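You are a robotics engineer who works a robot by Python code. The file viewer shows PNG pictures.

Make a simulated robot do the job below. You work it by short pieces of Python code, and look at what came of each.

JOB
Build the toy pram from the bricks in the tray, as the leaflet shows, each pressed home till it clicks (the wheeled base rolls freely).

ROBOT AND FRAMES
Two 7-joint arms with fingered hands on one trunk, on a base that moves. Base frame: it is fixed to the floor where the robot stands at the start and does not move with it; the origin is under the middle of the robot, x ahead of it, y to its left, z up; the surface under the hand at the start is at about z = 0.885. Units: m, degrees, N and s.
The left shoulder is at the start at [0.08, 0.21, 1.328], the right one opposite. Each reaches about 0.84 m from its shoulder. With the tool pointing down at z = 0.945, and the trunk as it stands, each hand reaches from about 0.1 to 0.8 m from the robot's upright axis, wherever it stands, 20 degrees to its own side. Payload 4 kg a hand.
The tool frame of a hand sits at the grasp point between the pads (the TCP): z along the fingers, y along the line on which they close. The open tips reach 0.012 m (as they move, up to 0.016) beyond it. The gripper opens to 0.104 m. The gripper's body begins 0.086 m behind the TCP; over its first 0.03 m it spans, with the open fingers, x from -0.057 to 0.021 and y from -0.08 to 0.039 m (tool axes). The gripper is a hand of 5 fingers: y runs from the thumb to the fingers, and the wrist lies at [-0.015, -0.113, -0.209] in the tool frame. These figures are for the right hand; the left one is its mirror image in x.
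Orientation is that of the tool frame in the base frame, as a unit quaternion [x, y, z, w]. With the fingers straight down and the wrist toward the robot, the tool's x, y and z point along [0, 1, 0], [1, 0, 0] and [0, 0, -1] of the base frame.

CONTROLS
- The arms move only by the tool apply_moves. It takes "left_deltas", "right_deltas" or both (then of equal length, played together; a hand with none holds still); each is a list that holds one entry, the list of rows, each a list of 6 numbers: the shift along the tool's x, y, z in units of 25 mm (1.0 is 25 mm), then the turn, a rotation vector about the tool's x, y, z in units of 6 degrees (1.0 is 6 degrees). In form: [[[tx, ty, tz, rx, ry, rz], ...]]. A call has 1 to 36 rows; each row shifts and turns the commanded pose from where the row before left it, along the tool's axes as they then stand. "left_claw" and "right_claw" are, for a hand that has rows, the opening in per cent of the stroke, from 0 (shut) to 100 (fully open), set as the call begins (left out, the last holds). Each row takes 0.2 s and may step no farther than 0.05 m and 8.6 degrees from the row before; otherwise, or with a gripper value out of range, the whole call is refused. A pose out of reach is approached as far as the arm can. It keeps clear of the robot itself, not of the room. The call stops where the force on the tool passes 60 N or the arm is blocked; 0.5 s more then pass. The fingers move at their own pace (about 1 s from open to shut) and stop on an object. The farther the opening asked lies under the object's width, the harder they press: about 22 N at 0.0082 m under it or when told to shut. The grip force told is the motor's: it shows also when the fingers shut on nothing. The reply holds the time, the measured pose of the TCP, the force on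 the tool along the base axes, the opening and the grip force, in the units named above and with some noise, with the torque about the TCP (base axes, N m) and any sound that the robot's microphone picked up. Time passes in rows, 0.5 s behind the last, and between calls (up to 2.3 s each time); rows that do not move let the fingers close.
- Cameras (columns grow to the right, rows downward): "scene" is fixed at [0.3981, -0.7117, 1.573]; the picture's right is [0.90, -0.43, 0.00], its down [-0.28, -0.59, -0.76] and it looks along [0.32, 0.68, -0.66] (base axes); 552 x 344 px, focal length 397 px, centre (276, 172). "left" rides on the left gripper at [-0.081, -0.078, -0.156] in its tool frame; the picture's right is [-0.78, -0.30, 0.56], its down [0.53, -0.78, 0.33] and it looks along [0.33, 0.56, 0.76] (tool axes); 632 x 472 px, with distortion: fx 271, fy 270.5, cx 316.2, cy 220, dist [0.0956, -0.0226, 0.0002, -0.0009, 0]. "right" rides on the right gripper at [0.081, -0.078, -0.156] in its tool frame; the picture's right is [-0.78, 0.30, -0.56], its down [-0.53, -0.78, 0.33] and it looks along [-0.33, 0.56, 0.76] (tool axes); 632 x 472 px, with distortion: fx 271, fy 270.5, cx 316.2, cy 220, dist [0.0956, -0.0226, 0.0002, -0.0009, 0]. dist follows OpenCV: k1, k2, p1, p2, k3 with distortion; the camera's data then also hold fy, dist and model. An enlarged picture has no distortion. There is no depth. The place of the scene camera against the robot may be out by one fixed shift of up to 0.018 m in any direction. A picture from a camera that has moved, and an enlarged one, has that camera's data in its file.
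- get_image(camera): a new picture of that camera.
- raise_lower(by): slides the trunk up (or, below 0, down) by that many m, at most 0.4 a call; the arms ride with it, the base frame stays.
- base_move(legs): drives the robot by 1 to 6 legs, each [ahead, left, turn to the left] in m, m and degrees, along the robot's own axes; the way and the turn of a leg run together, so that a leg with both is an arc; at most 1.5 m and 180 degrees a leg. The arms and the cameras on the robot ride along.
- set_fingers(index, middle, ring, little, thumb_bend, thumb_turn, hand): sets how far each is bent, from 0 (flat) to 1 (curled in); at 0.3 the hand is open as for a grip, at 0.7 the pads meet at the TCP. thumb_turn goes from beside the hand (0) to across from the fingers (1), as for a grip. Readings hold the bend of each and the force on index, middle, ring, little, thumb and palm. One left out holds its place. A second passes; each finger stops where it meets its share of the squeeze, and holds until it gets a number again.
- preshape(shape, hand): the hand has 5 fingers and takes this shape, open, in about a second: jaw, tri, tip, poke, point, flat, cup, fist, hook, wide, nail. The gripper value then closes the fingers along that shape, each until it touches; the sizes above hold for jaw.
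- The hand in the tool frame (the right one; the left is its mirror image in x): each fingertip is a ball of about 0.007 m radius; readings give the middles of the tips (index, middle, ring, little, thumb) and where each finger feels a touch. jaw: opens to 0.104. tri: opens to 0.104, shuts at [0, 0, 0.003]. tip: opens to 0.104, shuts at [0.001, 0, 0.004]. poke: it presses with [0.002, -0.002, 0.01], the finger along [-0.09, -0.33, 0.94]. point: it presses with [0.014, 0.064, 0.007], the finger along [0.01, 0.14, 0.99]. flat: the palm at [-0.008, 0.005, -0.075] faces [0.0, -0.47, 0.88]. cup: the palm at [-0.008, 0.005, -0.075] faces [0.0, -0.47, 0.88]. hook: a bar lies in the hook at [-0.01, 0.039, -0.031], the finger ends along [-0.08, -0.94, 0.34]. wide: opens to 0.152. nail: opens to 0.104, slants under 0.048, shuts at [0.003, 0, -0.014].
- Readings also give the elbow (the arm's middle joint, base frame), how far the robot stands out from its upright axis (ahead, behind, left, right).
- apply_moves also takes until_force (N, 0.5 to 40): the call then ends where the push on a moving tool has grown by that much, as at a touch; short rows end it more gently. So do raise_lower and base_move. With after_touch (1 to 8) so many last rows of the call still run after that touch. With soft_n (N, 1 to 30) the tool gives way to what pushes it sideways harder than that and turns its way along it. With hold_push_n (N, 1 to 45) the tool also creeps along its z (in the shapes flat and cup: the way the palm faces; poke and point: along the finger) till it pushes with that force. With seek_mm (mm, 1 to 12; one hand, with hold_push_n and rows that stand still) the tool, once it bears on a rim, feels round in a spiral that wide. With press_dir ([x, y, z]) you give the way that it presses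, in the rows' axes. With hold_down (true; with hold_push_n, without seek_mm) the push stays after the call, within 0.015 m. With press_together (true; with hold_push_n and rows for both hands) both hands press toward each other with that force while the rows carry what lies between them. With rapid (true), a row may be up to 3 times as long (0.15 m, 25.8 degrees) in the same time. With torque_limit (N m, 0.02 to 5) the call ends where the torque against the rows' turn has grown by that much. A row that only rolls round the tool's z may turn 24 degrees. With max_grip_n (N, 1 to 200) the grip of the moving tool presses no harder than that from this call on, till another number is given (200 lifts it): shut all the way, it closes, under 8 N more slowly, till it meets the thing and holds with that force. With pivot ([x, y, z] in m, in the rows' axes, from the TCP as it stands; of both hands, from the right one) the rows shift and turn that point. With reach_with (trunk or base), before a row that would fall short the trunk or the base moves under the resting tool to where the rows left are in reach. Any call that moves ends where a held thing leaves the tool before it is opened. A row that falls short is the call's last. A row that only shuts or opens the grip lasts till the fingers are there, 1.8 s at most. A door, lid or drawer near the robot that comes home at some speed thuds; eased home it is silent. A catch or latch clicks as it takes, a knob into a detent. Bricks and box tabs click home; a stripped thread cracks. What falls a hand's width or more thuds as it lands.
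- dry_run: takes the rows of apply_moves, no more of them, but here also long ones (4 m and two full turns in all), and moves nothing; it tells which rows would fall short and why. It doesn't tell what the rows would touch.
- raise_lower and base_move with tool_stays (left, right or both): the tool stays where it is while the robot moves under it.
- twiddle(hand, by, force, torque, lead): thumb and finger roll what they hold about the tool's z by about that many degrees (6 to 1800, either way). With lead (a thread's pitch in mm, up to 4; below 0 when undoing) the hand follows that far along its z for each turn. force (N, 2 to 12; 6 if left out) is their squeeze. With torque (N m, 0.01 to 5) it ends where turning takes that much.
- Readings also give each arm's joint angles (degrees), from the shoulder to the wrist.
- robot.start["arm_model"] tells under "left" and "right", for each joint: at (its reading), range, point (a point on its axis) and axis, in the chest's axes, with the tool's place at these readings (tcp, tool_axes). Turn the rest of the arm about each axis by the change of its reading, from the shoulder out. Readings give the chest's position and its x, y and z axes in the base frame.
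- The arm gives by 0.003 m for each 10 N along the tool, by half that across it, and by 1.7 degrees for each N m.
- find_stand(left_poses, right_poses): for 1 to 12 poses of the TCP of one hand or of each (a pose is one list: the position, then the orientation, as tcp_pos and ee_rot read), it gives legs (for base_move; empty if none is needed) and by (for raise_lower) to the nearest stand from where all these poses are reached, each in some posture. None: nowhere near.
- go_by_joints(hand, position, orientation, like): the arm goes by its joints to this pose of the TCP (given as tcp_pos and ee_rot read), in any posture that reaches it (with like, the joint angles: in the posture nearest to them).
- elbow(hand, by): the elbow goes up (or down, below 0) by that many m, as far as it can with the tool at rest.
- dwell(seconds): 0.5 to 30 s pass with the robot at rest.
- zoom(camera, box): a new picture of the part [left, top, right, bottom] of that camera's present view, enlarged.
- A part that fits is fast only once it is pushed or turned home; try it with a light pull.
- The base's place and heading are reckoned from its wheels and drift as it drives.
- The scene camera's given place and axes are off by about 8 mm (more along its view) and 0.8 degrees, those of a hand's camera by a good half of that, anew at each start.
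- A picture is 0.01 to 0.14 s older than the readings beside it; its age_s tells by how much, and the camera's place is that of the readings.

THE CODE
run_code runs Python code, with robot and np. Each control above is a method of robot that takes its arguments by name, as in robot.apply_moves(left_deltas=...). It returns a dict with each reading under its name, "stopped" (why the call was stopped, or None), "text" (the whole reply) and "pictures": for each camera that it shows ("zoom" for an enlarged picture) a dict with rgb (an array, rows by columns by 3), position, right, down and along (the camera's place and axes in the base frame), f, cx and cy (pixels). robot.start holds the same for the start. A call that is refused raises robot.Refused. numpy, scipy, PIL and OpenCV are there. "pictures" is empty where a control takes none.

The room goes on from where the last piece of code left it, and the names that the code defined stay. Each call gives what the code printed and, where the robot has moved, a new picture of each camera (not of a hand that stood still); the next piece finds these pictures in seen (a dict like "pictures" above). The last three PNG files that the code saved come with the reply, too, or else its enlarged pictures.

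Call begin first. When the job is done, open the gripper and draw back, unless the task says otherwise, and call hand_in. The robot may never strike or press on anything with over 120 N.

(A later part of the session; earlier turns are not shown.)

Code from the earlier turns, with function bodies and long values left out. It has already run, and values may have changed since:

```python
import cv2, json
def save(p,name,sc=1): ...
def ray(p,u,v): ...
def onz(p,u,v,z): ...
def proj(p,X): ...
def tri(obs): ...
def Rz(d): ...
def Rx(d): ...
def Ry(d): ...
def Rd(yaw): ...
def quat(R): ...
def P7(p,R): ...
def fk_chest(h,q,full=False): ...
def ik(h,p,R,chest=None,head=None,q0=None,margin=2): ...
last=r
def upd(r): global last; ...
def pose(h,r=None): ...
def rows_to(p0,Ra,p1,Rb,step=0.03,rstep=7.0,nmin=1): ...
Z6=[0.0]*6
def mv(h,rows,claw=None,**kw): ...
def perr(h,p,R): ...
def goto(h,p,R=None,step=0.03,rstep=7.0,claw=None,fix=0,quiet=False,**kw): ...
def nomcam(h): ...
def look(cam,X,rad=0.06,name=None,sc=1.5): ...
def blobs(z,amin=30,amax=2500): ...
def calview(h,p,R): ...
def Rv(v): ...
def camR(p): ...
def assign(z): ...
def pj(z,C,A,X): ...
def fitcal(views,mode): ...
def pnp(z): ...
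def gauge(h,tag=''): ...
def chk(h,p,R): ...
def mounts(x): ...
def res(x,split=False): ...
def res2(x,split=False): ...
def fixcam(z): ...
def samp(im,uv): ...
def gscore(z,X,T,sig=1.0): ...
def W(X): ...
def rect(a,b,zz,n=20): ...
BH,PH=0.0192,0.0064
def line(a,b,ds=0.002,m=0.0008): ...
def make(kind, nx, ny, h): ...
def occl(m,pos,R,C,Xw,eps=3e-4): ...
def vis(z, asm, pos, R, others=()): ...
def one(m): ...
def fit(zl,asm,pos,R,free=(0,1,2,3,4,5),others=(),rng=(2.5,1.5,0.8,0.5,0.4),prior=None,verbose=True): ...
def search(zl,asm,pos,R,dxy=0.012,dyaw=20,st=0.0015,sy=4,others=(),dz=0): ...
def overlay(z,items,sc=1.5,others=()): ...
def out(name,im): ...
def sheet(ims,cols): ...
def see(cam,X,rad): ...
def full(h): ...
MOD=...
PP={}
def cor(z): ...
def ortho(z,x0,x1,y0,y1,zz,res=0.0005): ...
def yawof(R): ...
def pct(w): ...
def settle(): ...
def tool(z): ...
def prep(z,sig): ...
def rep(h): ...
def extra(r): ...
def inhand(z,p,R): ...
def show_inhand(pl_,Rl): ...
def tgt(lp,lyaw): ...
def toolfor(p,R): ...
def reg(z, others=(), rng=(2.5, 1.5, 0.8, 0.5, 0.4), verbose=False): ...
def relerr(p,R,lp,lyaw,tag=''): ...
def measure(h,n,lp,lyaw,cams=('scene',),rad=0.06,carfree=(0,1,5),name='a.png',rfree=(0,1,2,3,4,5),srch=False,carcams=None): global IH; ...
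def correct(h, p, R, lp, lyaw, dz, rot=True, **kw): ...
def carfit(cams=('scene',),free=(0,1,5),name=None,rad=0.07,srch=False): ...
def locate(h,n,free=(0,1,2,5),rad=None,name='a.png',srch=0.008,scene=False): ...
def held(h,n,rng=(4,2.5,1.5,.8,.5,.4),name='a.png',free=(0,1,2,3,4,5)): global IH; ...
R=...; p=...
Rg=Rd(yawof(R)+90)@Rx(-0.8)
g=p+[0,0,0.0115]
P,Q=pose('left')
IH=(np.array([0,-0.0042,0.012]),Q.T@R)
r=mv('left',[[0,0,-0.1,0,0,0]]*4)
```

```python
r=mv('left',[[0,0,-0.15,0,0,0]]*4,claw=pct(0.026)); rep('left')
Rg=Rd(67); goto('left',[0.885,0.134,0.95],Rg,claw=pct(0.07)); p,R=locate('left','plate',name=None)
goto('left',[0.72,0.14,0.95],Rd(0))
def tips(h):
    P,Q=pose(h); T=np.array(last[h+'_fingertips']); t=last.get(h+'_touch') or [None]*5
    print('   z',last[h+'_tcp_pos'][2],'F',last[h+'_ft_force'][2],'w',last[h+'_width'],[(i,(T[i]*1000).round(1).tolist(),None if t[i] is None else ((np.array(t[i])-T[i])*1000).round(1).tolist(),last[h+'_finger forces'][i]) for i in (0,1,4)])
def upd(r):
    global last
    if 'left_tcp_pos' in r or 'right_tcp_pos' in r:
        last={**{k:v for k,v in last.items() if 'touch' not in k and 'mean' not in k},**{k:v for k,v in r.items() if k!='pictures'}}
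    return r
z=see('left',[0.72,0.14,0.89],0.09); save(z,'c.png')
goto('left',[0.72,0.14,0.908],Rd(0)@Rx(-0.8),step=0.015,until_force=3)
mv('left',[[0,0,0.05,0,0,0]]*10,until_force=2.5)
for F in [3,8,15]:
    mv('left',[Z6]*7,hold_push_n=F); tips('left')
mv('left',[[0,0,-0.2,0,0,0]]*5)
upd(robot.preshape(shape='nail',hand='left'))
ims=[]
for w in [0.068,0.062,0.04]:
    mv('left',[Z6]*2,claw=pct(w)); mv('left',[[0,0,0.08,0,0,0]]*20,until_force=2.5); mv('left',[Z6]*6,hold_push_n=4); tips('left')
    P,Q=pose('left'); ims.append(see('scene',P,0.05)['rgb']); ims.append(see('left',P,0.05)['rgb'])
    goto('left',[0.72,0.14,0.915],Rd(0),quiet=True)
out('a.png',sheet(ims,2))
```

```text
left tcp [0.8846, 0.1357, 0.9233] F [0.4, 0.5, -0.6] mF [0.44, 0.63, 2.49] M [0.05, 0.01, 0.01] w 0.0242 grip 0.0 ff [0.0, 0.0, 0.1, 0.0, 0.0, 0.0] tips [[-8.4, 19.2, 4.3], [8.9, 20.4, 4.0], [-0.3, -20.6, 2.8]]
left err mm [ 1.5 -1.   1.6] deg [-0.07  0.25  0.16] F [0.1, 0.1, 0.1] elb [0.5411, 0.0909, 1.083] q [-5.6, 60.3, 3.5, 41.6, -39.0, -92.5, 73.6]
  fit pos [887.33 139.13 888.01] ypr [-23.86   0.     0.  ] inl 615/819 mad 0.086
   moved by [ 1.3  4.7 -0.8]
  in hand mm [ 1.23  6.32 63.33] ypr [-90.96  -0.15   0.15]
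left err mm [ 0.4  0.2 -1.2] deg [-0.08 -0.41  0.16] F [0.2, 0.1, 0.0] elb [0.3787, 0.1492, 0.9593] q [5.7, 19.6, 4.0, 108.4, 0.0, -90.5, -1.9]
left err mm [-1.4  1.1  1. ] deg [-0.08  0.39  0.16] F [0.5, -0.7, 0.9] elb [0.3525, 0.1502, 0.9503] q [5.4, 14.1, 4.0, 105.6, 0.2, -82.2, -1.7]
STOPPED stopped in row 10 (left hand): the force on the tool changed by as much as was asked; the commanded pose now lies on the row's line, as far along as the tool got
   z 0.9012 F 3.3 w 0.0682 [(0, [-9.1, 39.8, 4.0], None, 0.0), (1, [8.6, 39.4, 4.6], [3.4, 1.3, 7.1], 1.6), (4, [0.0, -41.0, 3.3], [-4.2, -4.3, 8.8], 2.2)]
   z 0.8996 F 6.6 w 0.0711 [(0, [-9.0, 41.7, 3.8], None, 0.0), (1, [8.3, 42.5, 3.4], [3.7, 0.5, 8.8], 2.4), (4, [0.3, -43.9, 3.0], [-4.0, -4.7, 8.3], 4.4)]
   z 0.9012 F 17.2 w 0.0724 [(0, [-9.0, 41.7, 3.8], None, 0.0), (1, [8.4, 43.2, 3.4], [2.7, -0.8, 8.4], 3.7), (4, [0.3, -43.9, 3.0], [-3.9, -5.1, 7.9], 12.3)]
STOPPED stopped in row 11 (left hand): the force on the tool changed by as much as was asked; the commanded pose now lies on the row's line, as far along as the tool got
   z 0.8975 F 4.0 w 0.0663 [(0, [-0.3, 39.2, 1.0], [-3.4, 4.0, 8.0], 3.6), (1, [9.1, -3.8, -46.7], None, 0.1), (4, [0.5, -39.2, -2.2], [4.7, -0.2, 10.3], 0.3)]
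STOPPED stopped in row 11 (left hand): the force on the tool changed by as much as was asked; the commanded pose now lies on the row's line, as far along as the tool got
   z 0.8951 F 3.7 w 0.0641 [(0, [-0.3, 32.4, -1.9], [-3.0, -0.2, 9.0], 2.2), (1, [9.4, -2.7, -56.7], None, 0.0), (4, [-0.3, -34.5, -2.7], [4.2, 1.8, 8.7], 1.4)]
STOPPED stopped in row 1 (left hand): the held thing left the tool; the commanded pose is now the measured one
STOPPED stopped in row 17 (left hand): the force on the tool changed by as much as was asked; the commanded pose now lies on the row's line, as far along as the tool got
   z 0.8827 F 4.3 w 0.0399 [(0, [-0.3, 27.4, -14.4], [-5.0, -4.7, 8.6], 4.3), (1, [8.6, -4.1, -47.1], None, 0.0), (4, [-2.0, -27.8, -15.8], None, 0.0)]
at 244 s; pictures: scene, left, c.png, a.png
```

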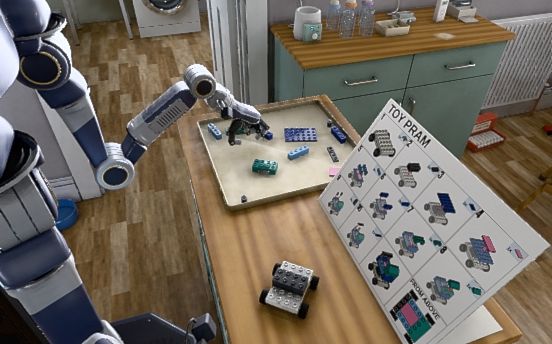

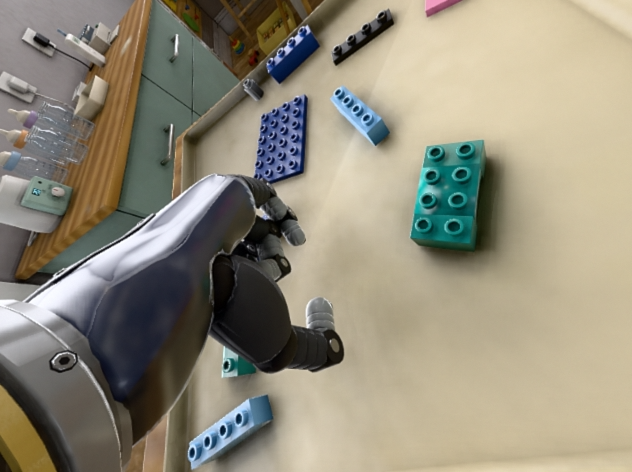

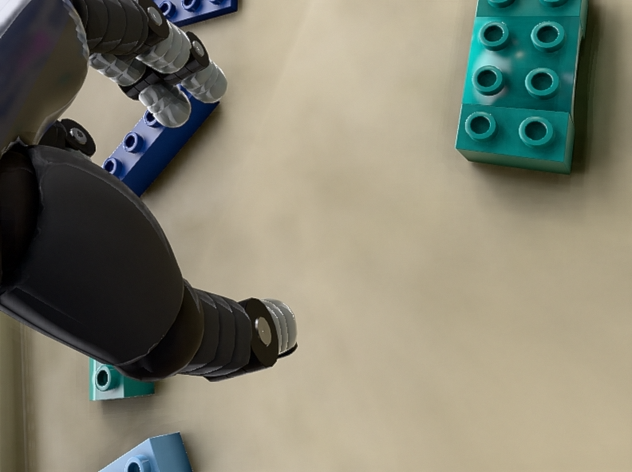

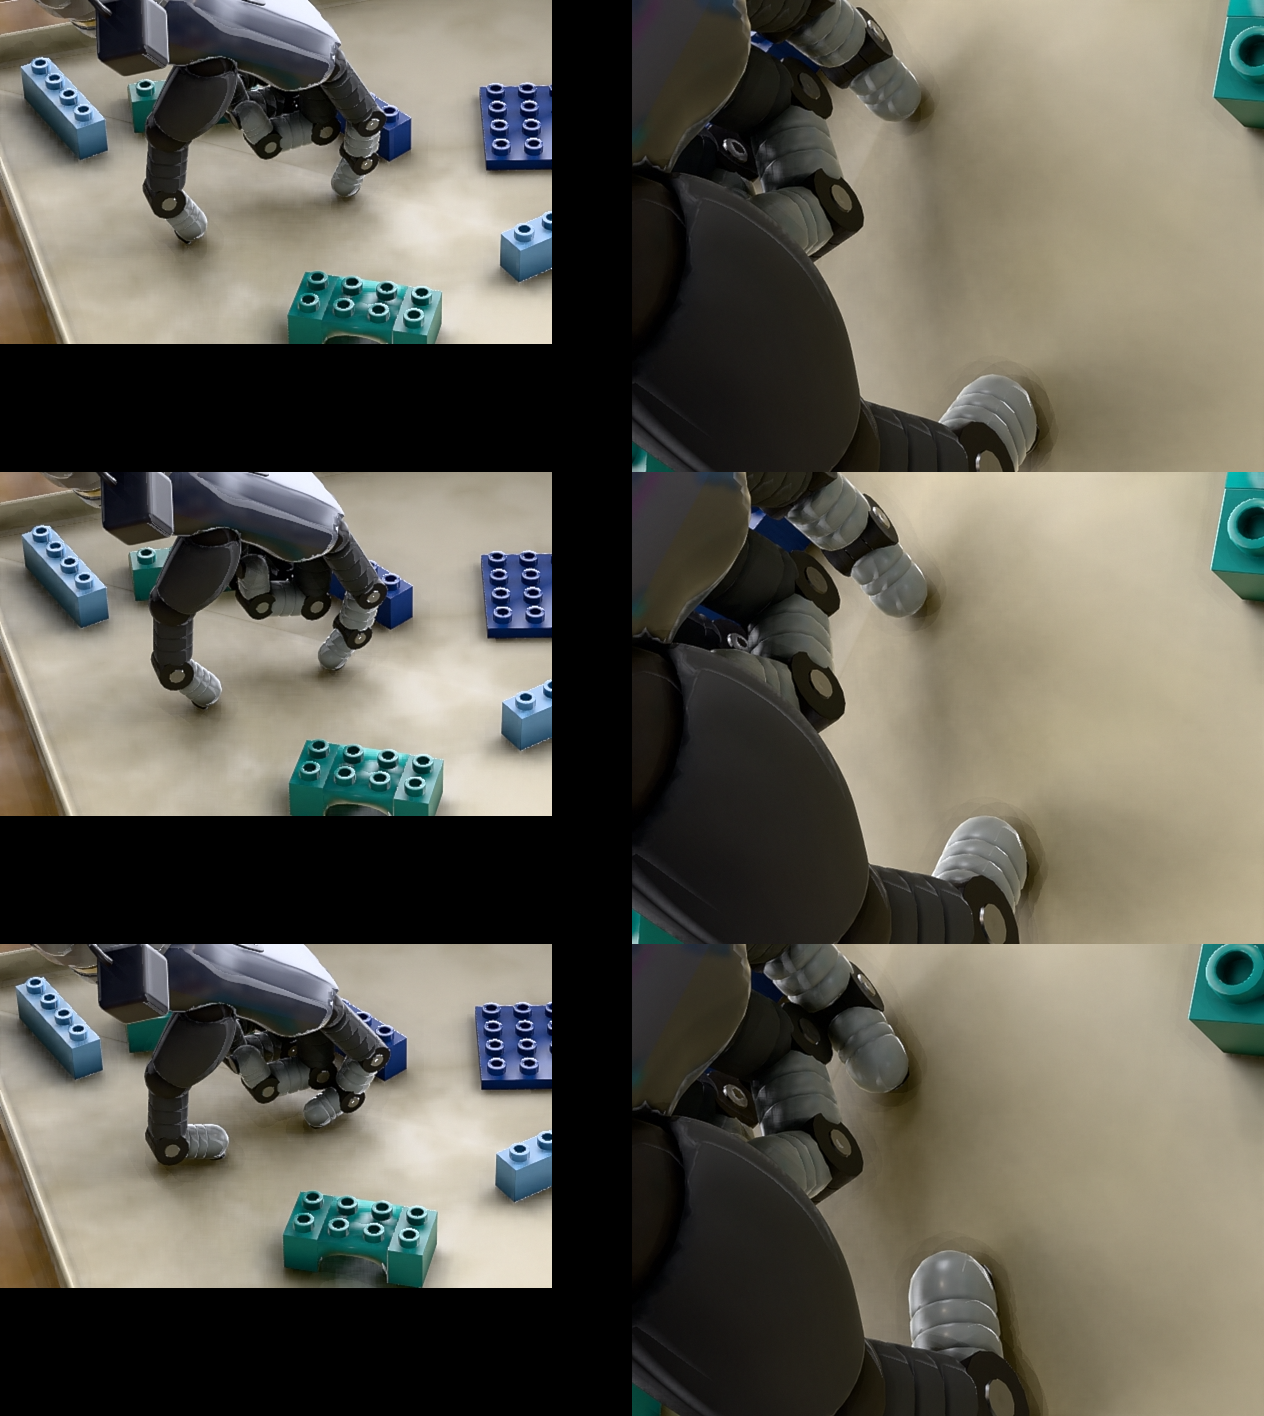

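```python
goto('left',[0.74,0.14,0.96],Rd(0),claw=pct(0.072)); p,R=PP['plate']; Rg=Rd(yawof(R)+90)@Rx(-0.8)
goto('left',p+[0,0,0.05],Rg); p,R=locate('left','plate',name=None)
goto('left',p+[0,0,0.018],Rg,step=0.012); p,R=locate('left','plate',name=None,srch=0); tips('left')
P,Q=pose('left'); 
r=mv('left',[[0,0,0.05,0,0,0]]*12,until_force=2.5); mv('left',[Z6]*4,hold_push_n=3); tips('left')
r=mv('left',[Z6]*8,claw=0,max_grip_n=5,hold_push_n=3); extra(r); tips('left')
settle(); tips('left')
def held(h,n,rng=(2.5,1.5,.8,.5,.4),name='a.png',free=(0,1,2,3,4,5),srch=0,dz=0.0,scene=False):
    global IH
    settle(); P,Q=pose(h); m=MOD[n]; p=P+Q@IH[0]; rad=max(0.03,m['nx']*0.008+0.022); z=see(h,p+[0,0,m['h']*.7],rad); P,Q=tool(z); p,R=P+Q@IH[0],Q@IH[1]
    if srch: p,R=search([z],one(m),p,R,dxy=srch,dyaw=0 if m['kind']=='round' else 6,sy=2,dz=dz)
    p,R=fit([z],one(m),p,R,rng=rng,free=free); IH=inhand(z,p,R); show_inhand(*IH); tips(h)
    if name: out(name,sheet([overlay(z,[(one(m),p,R)],1.2)]+([cv2.resize(see('scene',p,rad)['rgb'],None,fx=1.5,fy=1.5)] if scene else []),2 if scene else 1))
    return p,R
P,Q=pose('left'); IH=(Q.T@(p-P),Q.T@R); p,R=held('left','plate',srch=0.006,scene=True)
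```

```text
left err mm [-0.1 -0.4 -1. ] deg [-0.08 -0.08  0.  ] F [0.9, 0.3, 0.0] elb [0.4043, 0.1456, 0.9681] q [5.7, 24.4, 3.9, 104.3, -0.2, -91.5, -2.0]
left err mm [0.7 0.1 0.5] deg [ 0.25 -0.   -0.04] F [-0.5, -0.1, -1.1] elb [0.5397, 0.0923, 1.0772] q [-5.5, 58.9, 4.0, 41.0, -40.4, -89.7, 73.7]
  fit pos [886.91 140.09 888.22] ypr [-23.89   0.     0.  ] inl 596/819 mad 0.093
   moved by [-0.4  1.   0.2]
  in hand mm [ 1.07 -0.95 50.71] ypr [-89.93  -0.08  -1.08]
left err mm [ 1.5  1.6 -1.8] deg [-0.15  0.32 -0.15] F [0.2, -0.3, -0.3] elb [0.5324, 0.0968, 1.0715] q [-5.2, 57.3, 4.2, 37.7, -40.1, -85.8, 76.4]
  fit pos [887.27 140.72 888.06] ypr [-23.91   0.     0.  ] inl 474/819 mad 0.092
   moved by [ 0.4  0.6 -0.2]
  in hand mm [ 1.19 -0.86 17.48] ypr [-89.87  -0.18  -0.55]
   z 0.9053 F 0.4 w 0.0751 [(0, [0.4, 43.1, 4.0], None, 0.1), (1, [8.6, -4.1, -47.1], None, 0.1), (4, [-0.1, -44.4, 3.2], None, 0.0)]
STOPPED stopped in row 7 (left hand): the force on the tool changed by as much as was asked; the commanded pose now lies on the row's line, as far along as the tool got
   z 0.8998 F 3.2 w 0.0731 [(0, [0.4, 43.1, 4.0], [-3.0, 4.3, 8.5], 0.9), (1, [8.6, -4.1, -47.1], None, 0.0), (4, [-0.3, -44.1, 1.9], [-4.0, -4.1, 8.8], 1.9)]
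   z 0.8983 F 0.4 w 0.0189 [(0, [-2.8, 13.9, -12.8], None, 0.1), (1, [8.7, -3.6, -49.3], None, 0.1), (4, [-2.8, -19.8, -14.7], None, 0.0)]
   z 0.8983 F 0.3 w 0.0033 [(0, [-4.6, 5.1, -13.6], None, 0.0), (1, [8.7, -3.6, -49.3], None, 0.0), (4, [-3.5, -12.6, -14.2], None, 0.0)]
  fit pos [887.06 140.46 887.62] ypr [-23.89   0.28   0.45] inl 433/815 mad 0.086
  in hand mm [ 1.5  -0.9  10.64] ypr [-89.82   0.08  -0.17]
   z 0.8983 F -0.1 w 0.0 [(0, [-4.5, 5.5, -13.1], None, 0.1), (1, [8.7, -3.6, -49.3], None, 0.1), (4, [-1.8, -7.1, -14.2], None, 0.0)]
at 256 s; pictures: scene, left, a.png
```

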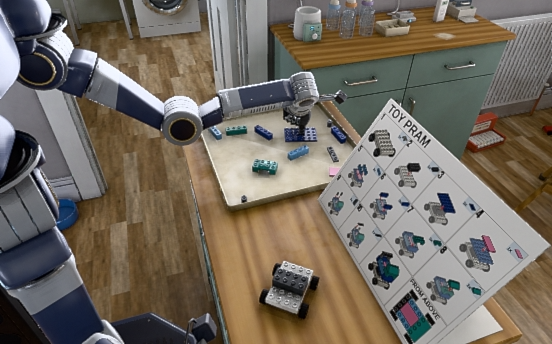

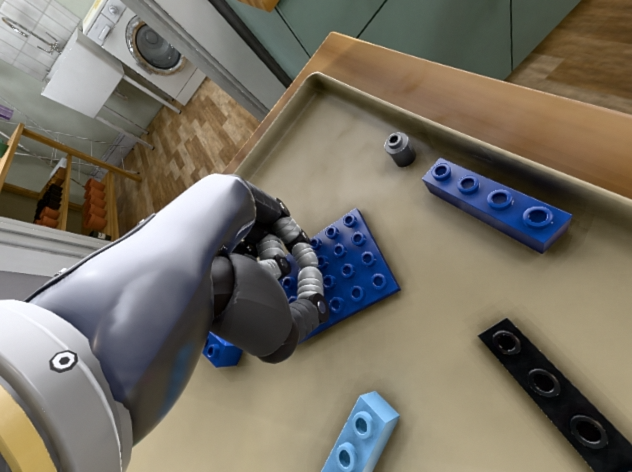

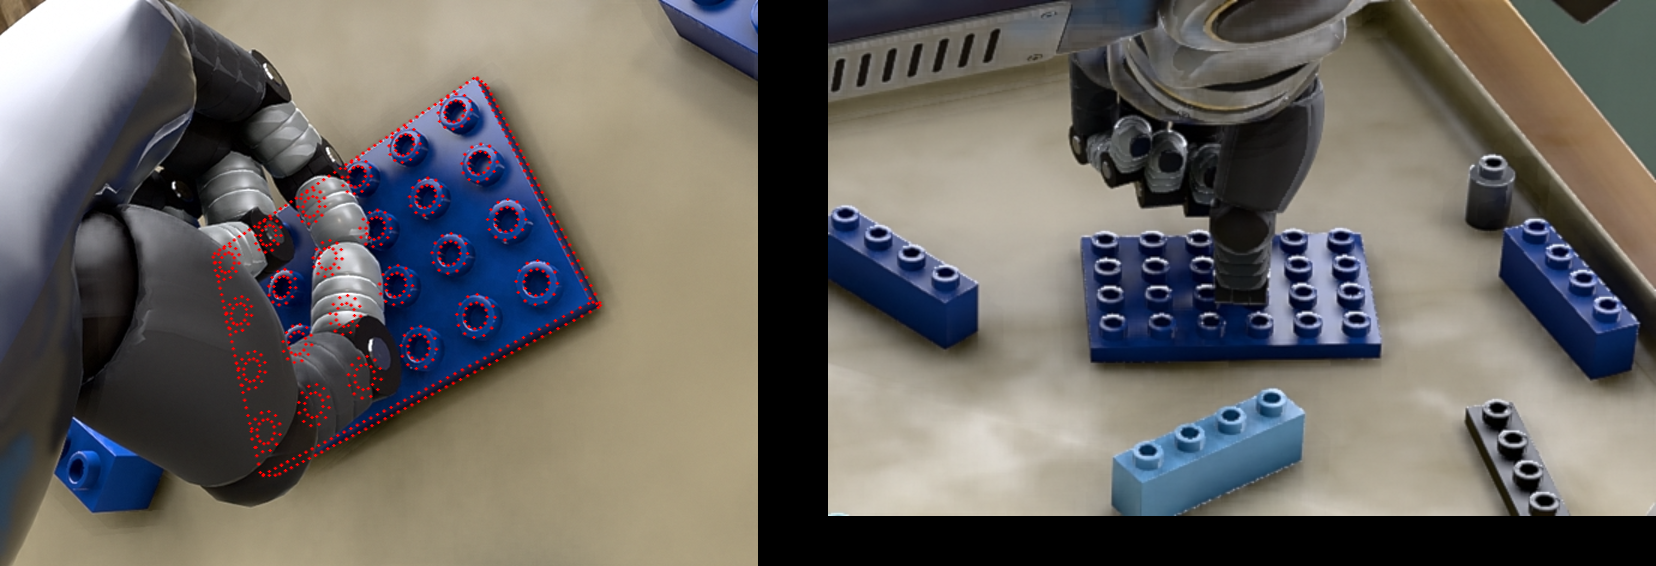

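```python
mv('left',[[0,0,-0.3,0,0,0]]*2); mv('left',[Z6]*4,claw=pct(0.069),max_grip_n=200); tips('left')
goto('left',p+[0,0,0.018],Rg,step=0.012); p,R=locate('left','plate',name=None,srch=0)
r=mv('left',[[0,0,0.05,0,0,0]]*14,until_force=2.5); mv('left',[Z6]*4,hold_push_n=5); tips('left')
for w in [0.0655,0.062,0.0585]:
    r=mv('left',[Z6]*8,claw=pct(w),max_grip_n=6,hold_push_n=5); extra(r); print(w,'grip',last['left_grasp_force']); tips('left')
P,Q=pose('left'); IH=(Q.T@(p-P),Q.T@R); p,R=held('left','plate',srch=0.006,scene=True)
```

```text
z 0.9131 F -0.7 w 0.0689 [(0, [0.1, 42.1, 0.7], None, 0.0), (1, [8.8, -4.1, -47.1], None, 0.0), (4, [-0.1, -42.1, 0.3], None, 0.0)]
left err mm [ 1.3 -0.2 -0.6] deg [ 0.18 -0.34  0.43] F [0.2, -0.1, -0.3] elb [0.5305, 0.0939, 1.0679] q [-5.4, 57.0, 4.0, 38.1, -40.4, -85.9, 77.2]
  fit pos [886.89 139.92 888.05] ypr [-23.86   0.     0.  ] inl 488/819 mad 0.090
   moved by [-0.4 -0.8 -0. ]
  in hand mm [ 0.65 -1.06 17.28] ypr [-90.37   0.25  -1.04]
STOPPED stopped in row 8 (left hand): the force on the tool changed by as much as was asked; the commanded pose now lies on the row's line, as far along as the tool got
   z 0.8995 F 5.5 w 0.0693 [(0, [0.1, 42.1, 0.7], None, 0.0), (1, [8.8, -4.1, -47.1], None, 0.0), (4, [1.0, -42.2, 0.0], [3.5, -2.6, 9.4], 5.4)]
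0.0655 grip 0.1
   z 0.8962 F 6.1 w 0.0648 [(0, [-0.3, 39.4, -0.3], None, 0.1), (1, [8.8, -4.1, -47.1], None, 0.1), (4, [0.4, -38.7, -2.0], [3.3, -1.3, 8.7], 6.2)]
0.062 grip 0.3
   z 0.8962 F 5.6 w 0.0618 [(0, [-0.2, 37.0, -2.9], [0.1, -5.4, 3.5], 0.5), (1, [9.6, -3.6, -49.3], None, 0.1), (4, [0.6, -38.5, -3.0], [2.1, 1.7, 8.4], 5.5)]
0.0585 grip 4.8
   z 0.8936 F 4.1 w 0.0605 [(0, [0.7, 35.3, -3.3], [-0.2, -3.7, 2.2], 3.0), (1, [9.1, -3.4, -55.3], None, 0.1), (4, [-0.5, -36.5, -5.2], [2.1, 3.4, 6.4], 5.4)]
  fit pos [887.68 141.16 887.45] ypr [-23.76   0.23   0.32] inl 486/815 mad 0.077
  in hand mm [1.   0.49 5.75] ypr [-90.23   0.61  -0.76]
   z 0.8936 F 4.6 w 0.0605 [(0, [0.7, 35.3, -3.3], [-0.6, -2.6, 2.3], 3.0), (1, [8.6, -3.1, -55.8], None, 0.1), (4, [-0.5, -36.5, -5.2], [2.9, 3.4, 6.0], 5.5)]
at 268 s; pictures: scene, left, a.png
```

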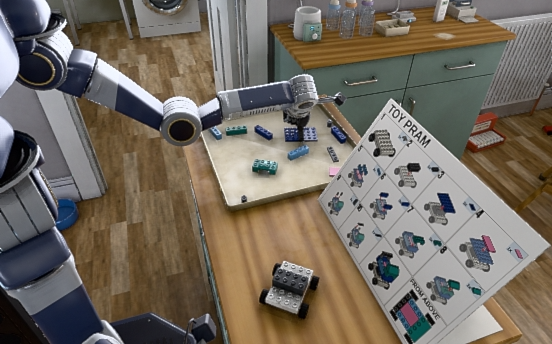

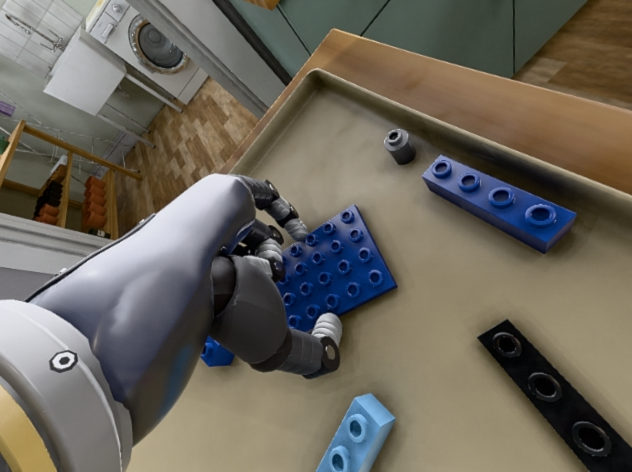

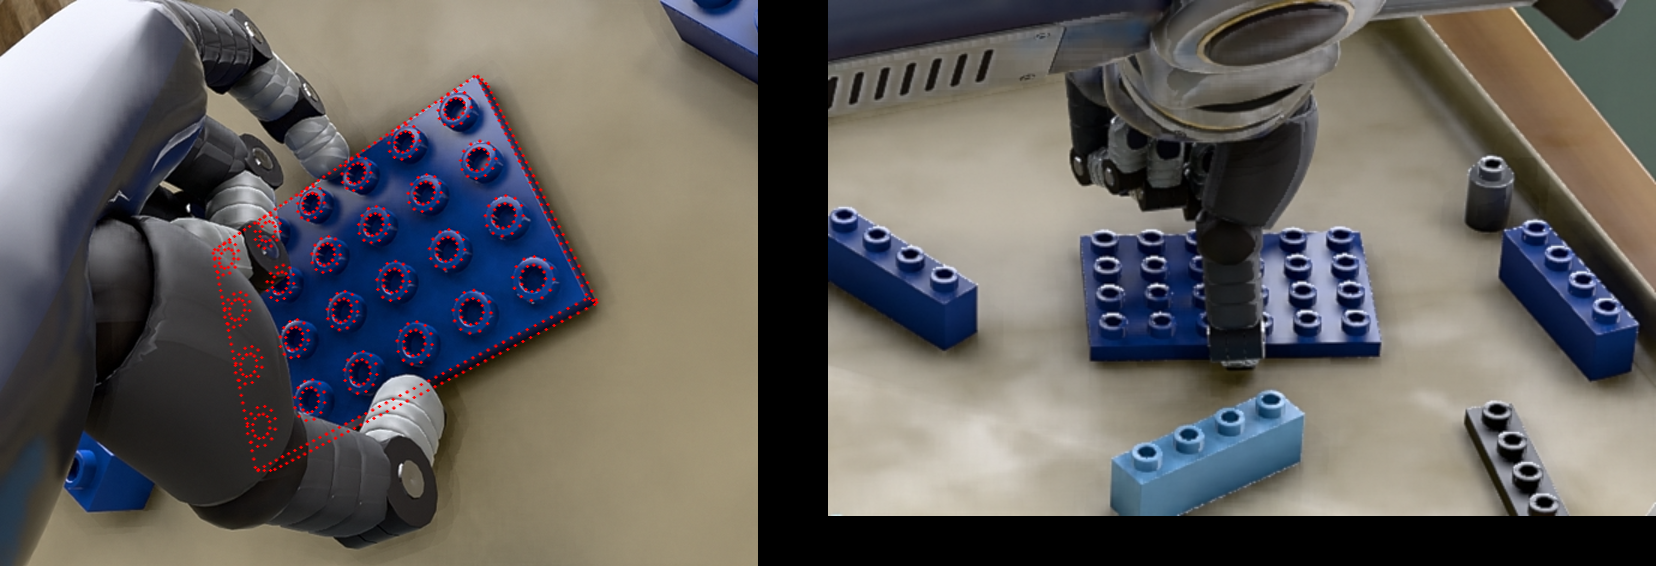

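```python
for w,g in [(0.055,8),(0.051,10)]:
    r=mv('left',[Z6]*8,claw=pct(w),max_grip_n=g,hold_push_n=6); extra(r); print(w,'grip',last['left_grasp_force']); tips('left')
p,R=held('left','plate',srch=0.004,dz=0.003,scene=True)
```

```text
0.055 grip 4.9
   z 0.8935 F 6.6 w 0.0603 [(0, [0.0, 35.4, -4.4], [-0.1, -3.1, 3.2], 3.2), (1, [8.5, -2.7, -55.3], None, 0.1), (4, [0.3, -35.7, -4.6], [1.9, 2.2, 5.7], 6.8)]
0.051 grip 4.7
   z 0.8936 F 4.6 w 0.0603 [(0, [0.0, 35.4, -4.4], [0.6, -4.3, 4.0], 2.8), (1, [9.1, -4.2, -54.0], None, 0.0), (4, [0.3, -35.7, -4.6], [2.6, 2.6, 5.8], 6.3)]
  fit pos [887.74 141.18 887.42] ypr [-23.86   0.26   0.35] inl 461/815 mad 0.078
  in hand mm [1.02 0.43 5.74] ypr [-90.26   0.71  -0.74]
   z 0.8936 F 5.6 w 0.0603 [(0, [0.0, 35.4, -4.4], [-0.5, -4.0, 3.6], 2.8), (1, [9.1, -4.2, -54.0], None, 0.0), (4, [0.3, -35.7, -4.6], [1.8, 1.2, 5.1], 6.0)]
at 273 s; pictures: scene, a.png
```

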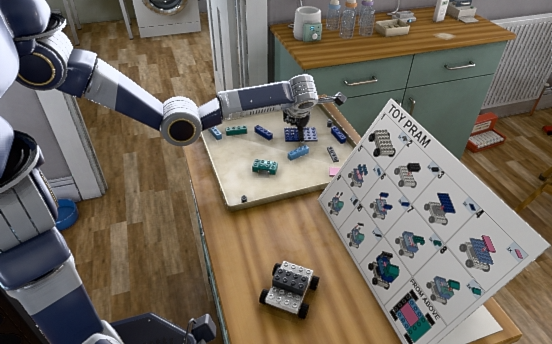

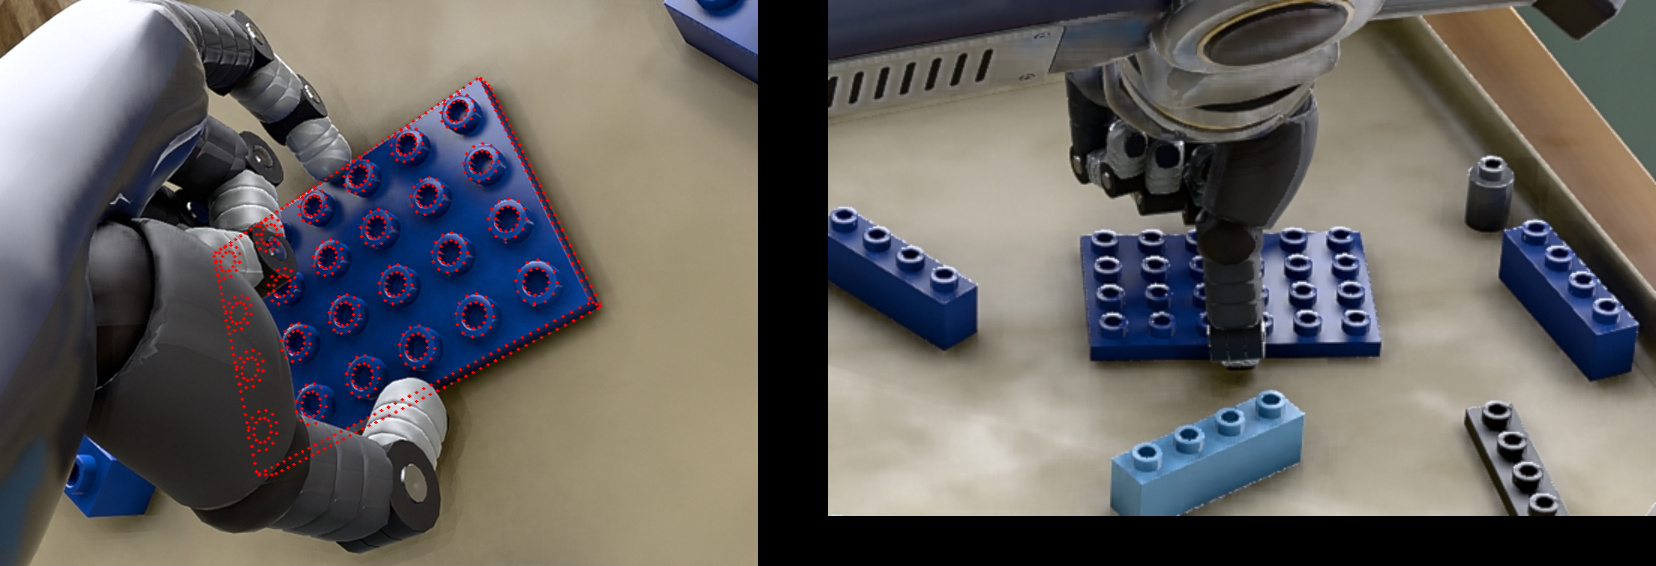

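```python
for k in range(5):
    r=mv('left',[[0,0,-0.06,0,0,0],Z6]); extra(r); print('grip',last['left_grasp_force']); tips('left')
    if last['left_width']<0.053: break
p,R=held('left','plate',srch=0.004,dz=0.006,scene=True)
```

```text
grip 5.0
   z 0.8938 F 3.7 w 0.0605 [(0, [0.0, 35.4, -4.4], [0.2, -3.4, 2.4], 2.8), (1, [9.1, -4.2, -54.0], None, 0.1), (4, [0.3, -35.7, -4.6], [1.2, 3.5, 4.0], 4.3)]
grip 5.3
   z 0.8945 F 2.7 w 0.0605 [(0, [0.0, 35.4, -4.4], [0.3, -2.8, 4.9], 2.6), (1, [9.1, -4.2, -54.0], None, 0.0), (4, [0.3, -35.7, -4.6], [-0.8, 4.9, 3.6], 3.0)]
grip 5.2
   z 0.8958 F 2.5 w 0.0599 [(0, [0.4, 33.9, -4.7], [0.1, -1.4, 5.3], 2.5), (1, [9.1, -4.2, -54.0], None, 0.0), (4, [0.1, -34.5, -4.5], [-1.0, 3.5, 5.1], 2.1)]
grip 9.7
   z 0.8963 F 0.4 w 0.0586 [(0, [-1.2, 33.5, -5.6], [5.3, -2.1, 6.9], 5.4), (1, [9.2, -3.0, -56.1], None, 0.1), (4, [-0.3, -33.5, -6.4], [2.6, 1.8, 8.3], 5.4)]
grip 10.3
   z 0.8975 F -0.5 w 0.0586 [(0, [0.9, 33.4, -6.4], [3.9, -0.4, 7.5], 6.6), (1, [8.6, -2.6, -57.9], None, 0.1), (4, [0.0, -33.6, -6.3], [2.6, 1.8, 8.2], 6.8)]
  fit pos [887.54 141.99 890.56] ypr [-22.89   2.14   1.  ] inl 459/819 mad 0.087
  in hand mm [0.88 0.66 7.45] ypr [-89.4    2.44  -0.1 ]
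   z 0.8976 F -0.3 w 0.0586 [(0, [0.9, 33.4, -6.4], [4.2, -1.0, 7.2], 6.7), (1, [8.6, -2.6, -57.9], None, 0.0), (4, [0.0, -33.6, -6.3], [2.9, 1.8, 7.4], 6.9)]
at 276 s; pictures: scene, left, a.png
```

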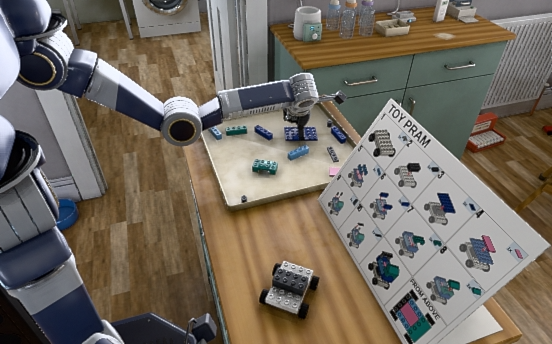

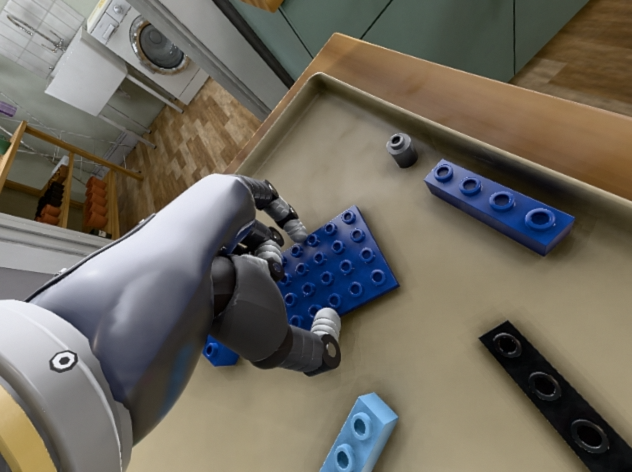

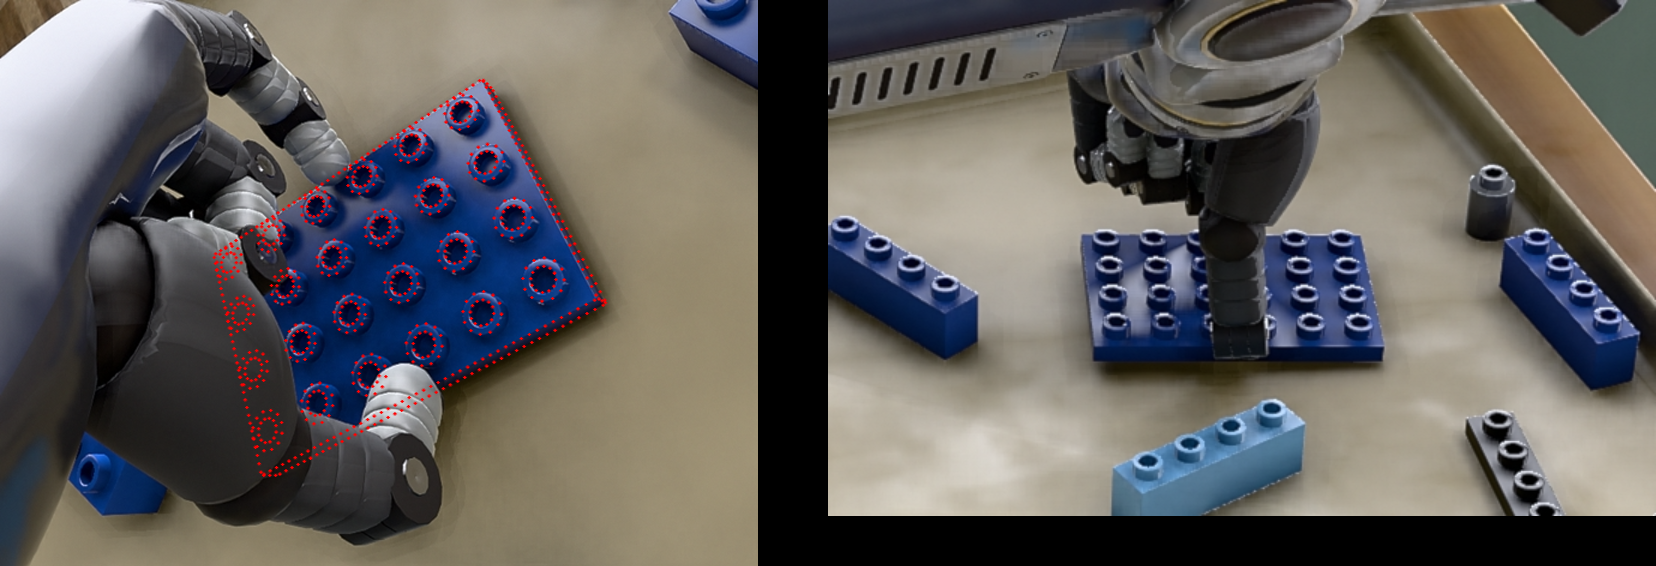

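```python
r=mv('left',[[0,0,-0.1,0,0,0]]*3); extra(r); held('left','plate',name=None)
upd(robot.dwell(seconds=6)); held('left','plate',name=None)
mv('left',[[0.4,0,0,0,0,0],[-0.4,0,0,0,0,0]]); upd(robot.dwell(seconds=6)); p,R=held('left','plate',scene=True)
```

```text
fit pos [888.1  141.9  898.09] ypr [-22.98   2.04   1.08] inl 453/819 mad 0.092
  in hand mm [0.95 0.74 7.57] ypr [-89.48   2.39   0.  ]
   z 0.906 F 0.3 w 0.0586 [(0, [0.9, 33.4, -6.4], [4.5, -1.6, 8.3], 6.6), (1, [8.6, -2.6, -57.9], None, 0.0), (4, [0.0, -33.6, -6.3], [3.6, 1.2, 8.8], 6.7)]
  fit pos [887.72 141.56 898.16] ypr [-23.77   2.79   1.11] inl 453/819 mad 0.088
  in hand mm [1.16 0.28 7.4 ] ypr [-90.28   3.12   0.03]
   z 0.9059 F 0.2 w 0.058 [(0, [-0.1, 33.3, -6.1], [5.2, -1.3, 7.9], 7.2), (1, [9.2, -1.9, -58.7], None, 0.0), (4, [0.0, -33.6, -6.3], [4.1, 0.1, 7.8], 7.3)]
  fit pos [885.34 140.67 897.88] ypr [-24.2    3.66   1.3 ] inl 437/819 mad 0.092
  in hand mm [1.54 0.2  7.5 ] ypr [-90.76   3.93   0.17]
   z 0.9053 F -0.4 w 0.0582 [(0, [-0.1, 33.3, -6.1], [5.1, -0.8, 6.7], 6.9), (1, [9.2, -1.9, -58.7], None, 0.0), (4, [0.7, -34.5, -7.0], [3.0, 2.7, 8.5], 7.0)]
at 291 s; pictures: scene, left, a.png
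```

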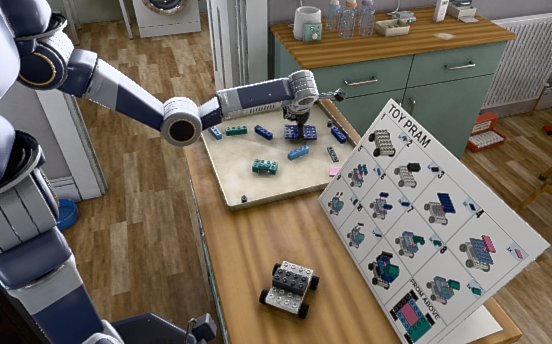

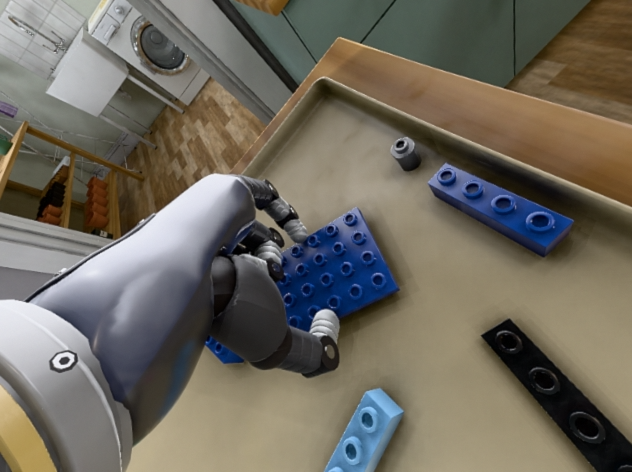

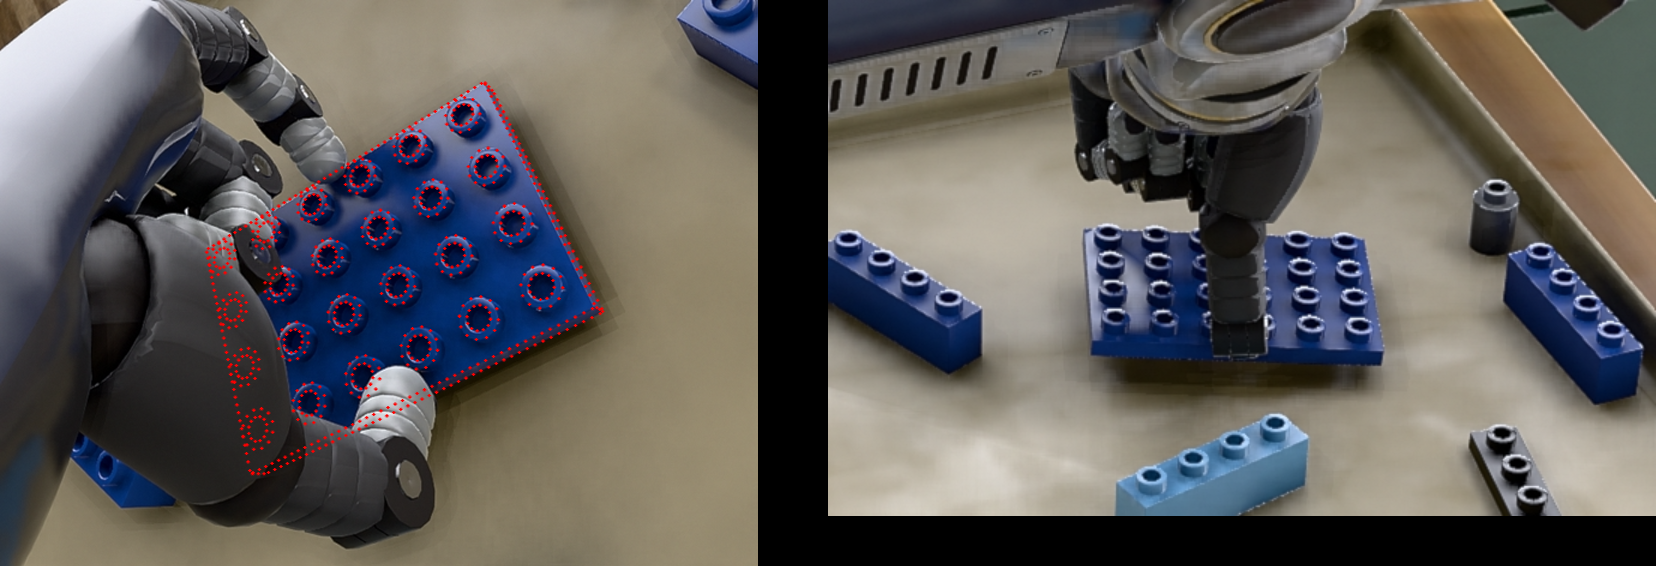

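```python
lp,ly=np.array([0,0,BH]),180
def path(h,wps,step=0.025,rstep=6,**kw):
    p0,Ra=pose(h); rows=[]
    for p1,Rb in wps: rows+=rows_to(p0,Ra,p1,Rb,step,rstep); p0,Ra=np.array(p1,float),Rb
    while rows:
        r=mv(h,rows[:36],**kw); rows=rows[36:]
        if r['stopped']: break
    e,a=perr(h,p0,Ra); print(h,'err',e.round(1),a.round(1),'elb',last[h+'_elbow'],'q',last[h+'_joint angles'],'w',last[h+'_width'],last[h+'_grasp_force']); return r
p,R=tgt(lp,ly); P,Q=toolfor(p,R); P_,Q_=pose('left')
path('left',[(P_+[0,0,0.012],Q_),([0.87,0.135,0.945],Rd(60)),([0.72,0.03,0.95],Rd(0)),([0.66,-0.18,0.975],Rd(-35)),(P+[0,0,0.03],Q),(P+[0,0,0.016],Q)])
held('left','plate',name=None)
p,R=measure('left','plate',lp,ly,rad=0.068)
```

```text
left err [1.3 1.8 2.4] [-0.1  0.4 -0.2] elb [0.4361, 0.0145, 1.0182] q [-37.8, 44.1, -14.9, 73.8, 6.1, -79.9, 15.2] w 0.0579 10.1
  fit pos [ 613.35 -320.11  954.15] ypr [-136.18    1.81   -1.07] inl 460/819 mad 0.087
  in hand mm [0.8  0.03 7.4 ] ypr [-88.94   6.02  -0.57]
   z 0.9617 F -0.7 w 0.0579 [(0, [-0.1, 33.3, -6.1], [4.5, -1.5, 7.4], 6.9), (1, [9.2, -1.9, -58.7], None, 0.0), (4, [-0.9, -33.8, -7.3], [2.2, 1.6, 9.0], 6.8)]
car  fit pos [ 612.71 -321.18  916.45] ypr [42.37  0.    0.  ] inl 176/342 mad 0.141
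   handcam sees car off by [-0.18 -0.85  1.18] [ 0.42  0.1  -0.44]
   hand  err uvz [ 2.27  1.31 17.28] rot [ 0.57 -1.87  1.31]
  fit pos [ 613.42 -318.69  953.03] ypr [-136.5     1.55   -0.8 ] inl 846/1638 mad 0.121
   joint err uvz [ 2.2   1.36 17.38] rot [ 0.81 -1.54  1.14]
  in hand mm [ 1.04 -0.13  7.3 ] ypr [-89.72   5.98  -0.73]
at 299 s; pictures: scene, left, a.png
```

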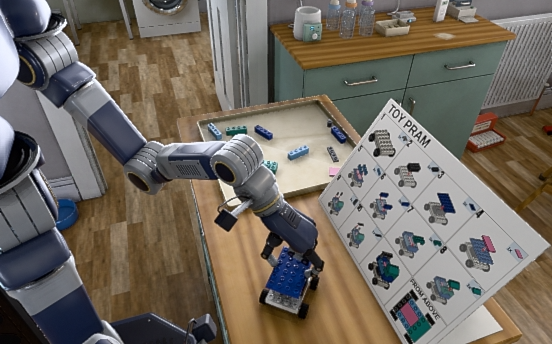

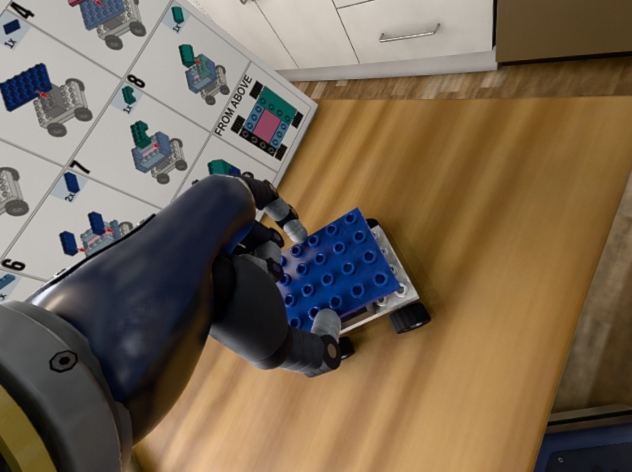

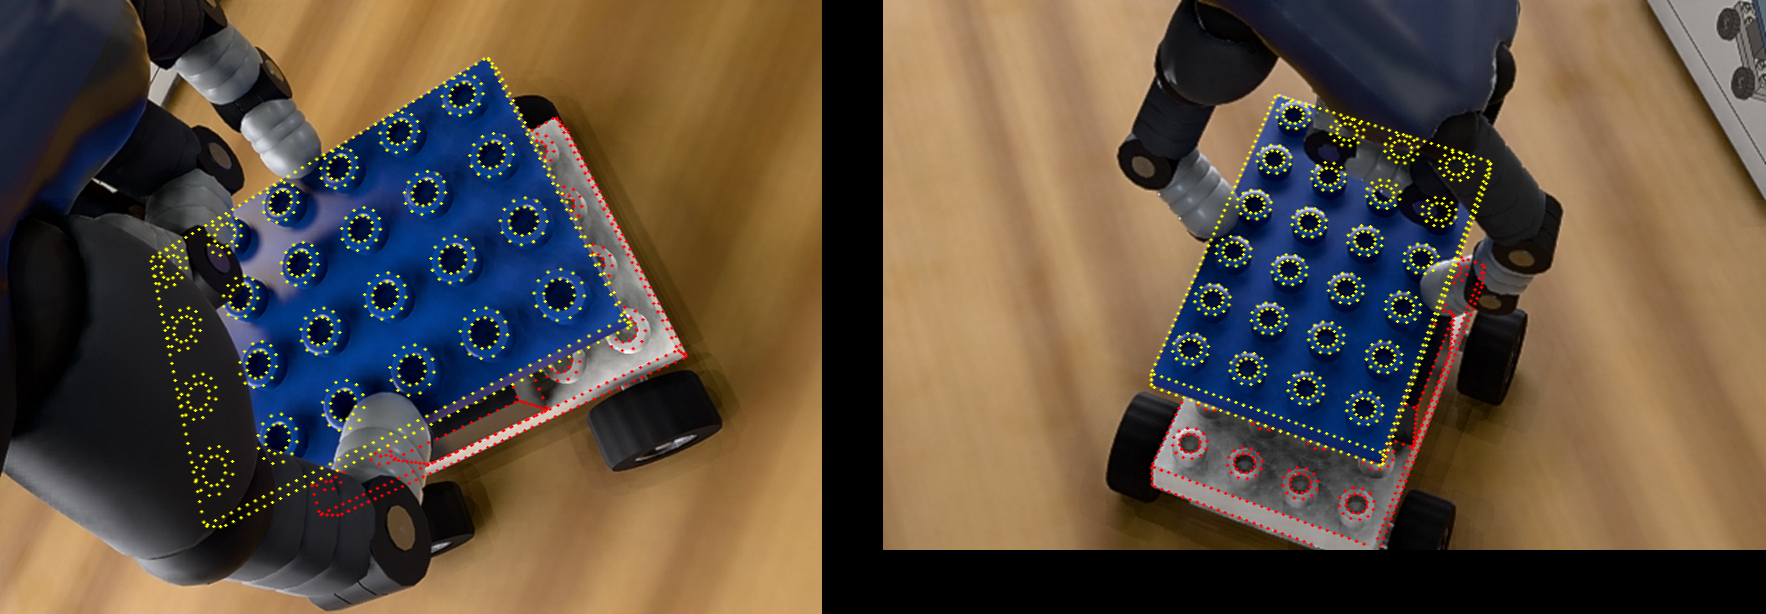

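```python
correct('left',p,R,lp,ly,0.0068); p,R=measure('left','plate',lp,ly,rad=0.068); tips('left')
```

```text
move [ -0.64  -2.28 -10.56]
car  fit pos [ 612.71 -321.15  916.45] ypr [42.36  0.    0.  ] inl 124/275 mad 0.162
   handcam sees car off by [-1.89 -1.38  5.8 ] [ 3.18 -3.93 -0.12]
   hand  err uvz [ 2.78 -1.89  1.71] rot [0.16 4.38 0.11]
  fit pos [ 615.77 -320.56  937.85] ypr [-137.51   -4.44   -0.37] inl 539/1633 mad 0.104
   joint err uvz [ 2.66 -1.62  2.2 ] rot [0.36 4.44 0.11]
  in hand mm [ 0.96 -0.28  7.04] ypr [-89.58   6.34  -0.63]
   z 0.9513 F 0.1 w 0.0581 [(0, [-0.1, 33.3, -6.1], [4.9, -1.2, 6.8], 6.6), (1, [9.2, -1.9, -58.7], None, 0.1), (4, [-0.2, -33.7, -6.9], [3.1, 1.5, 9.3], 6.7)]
at 300 s; pictures: scene, left, a.png
```

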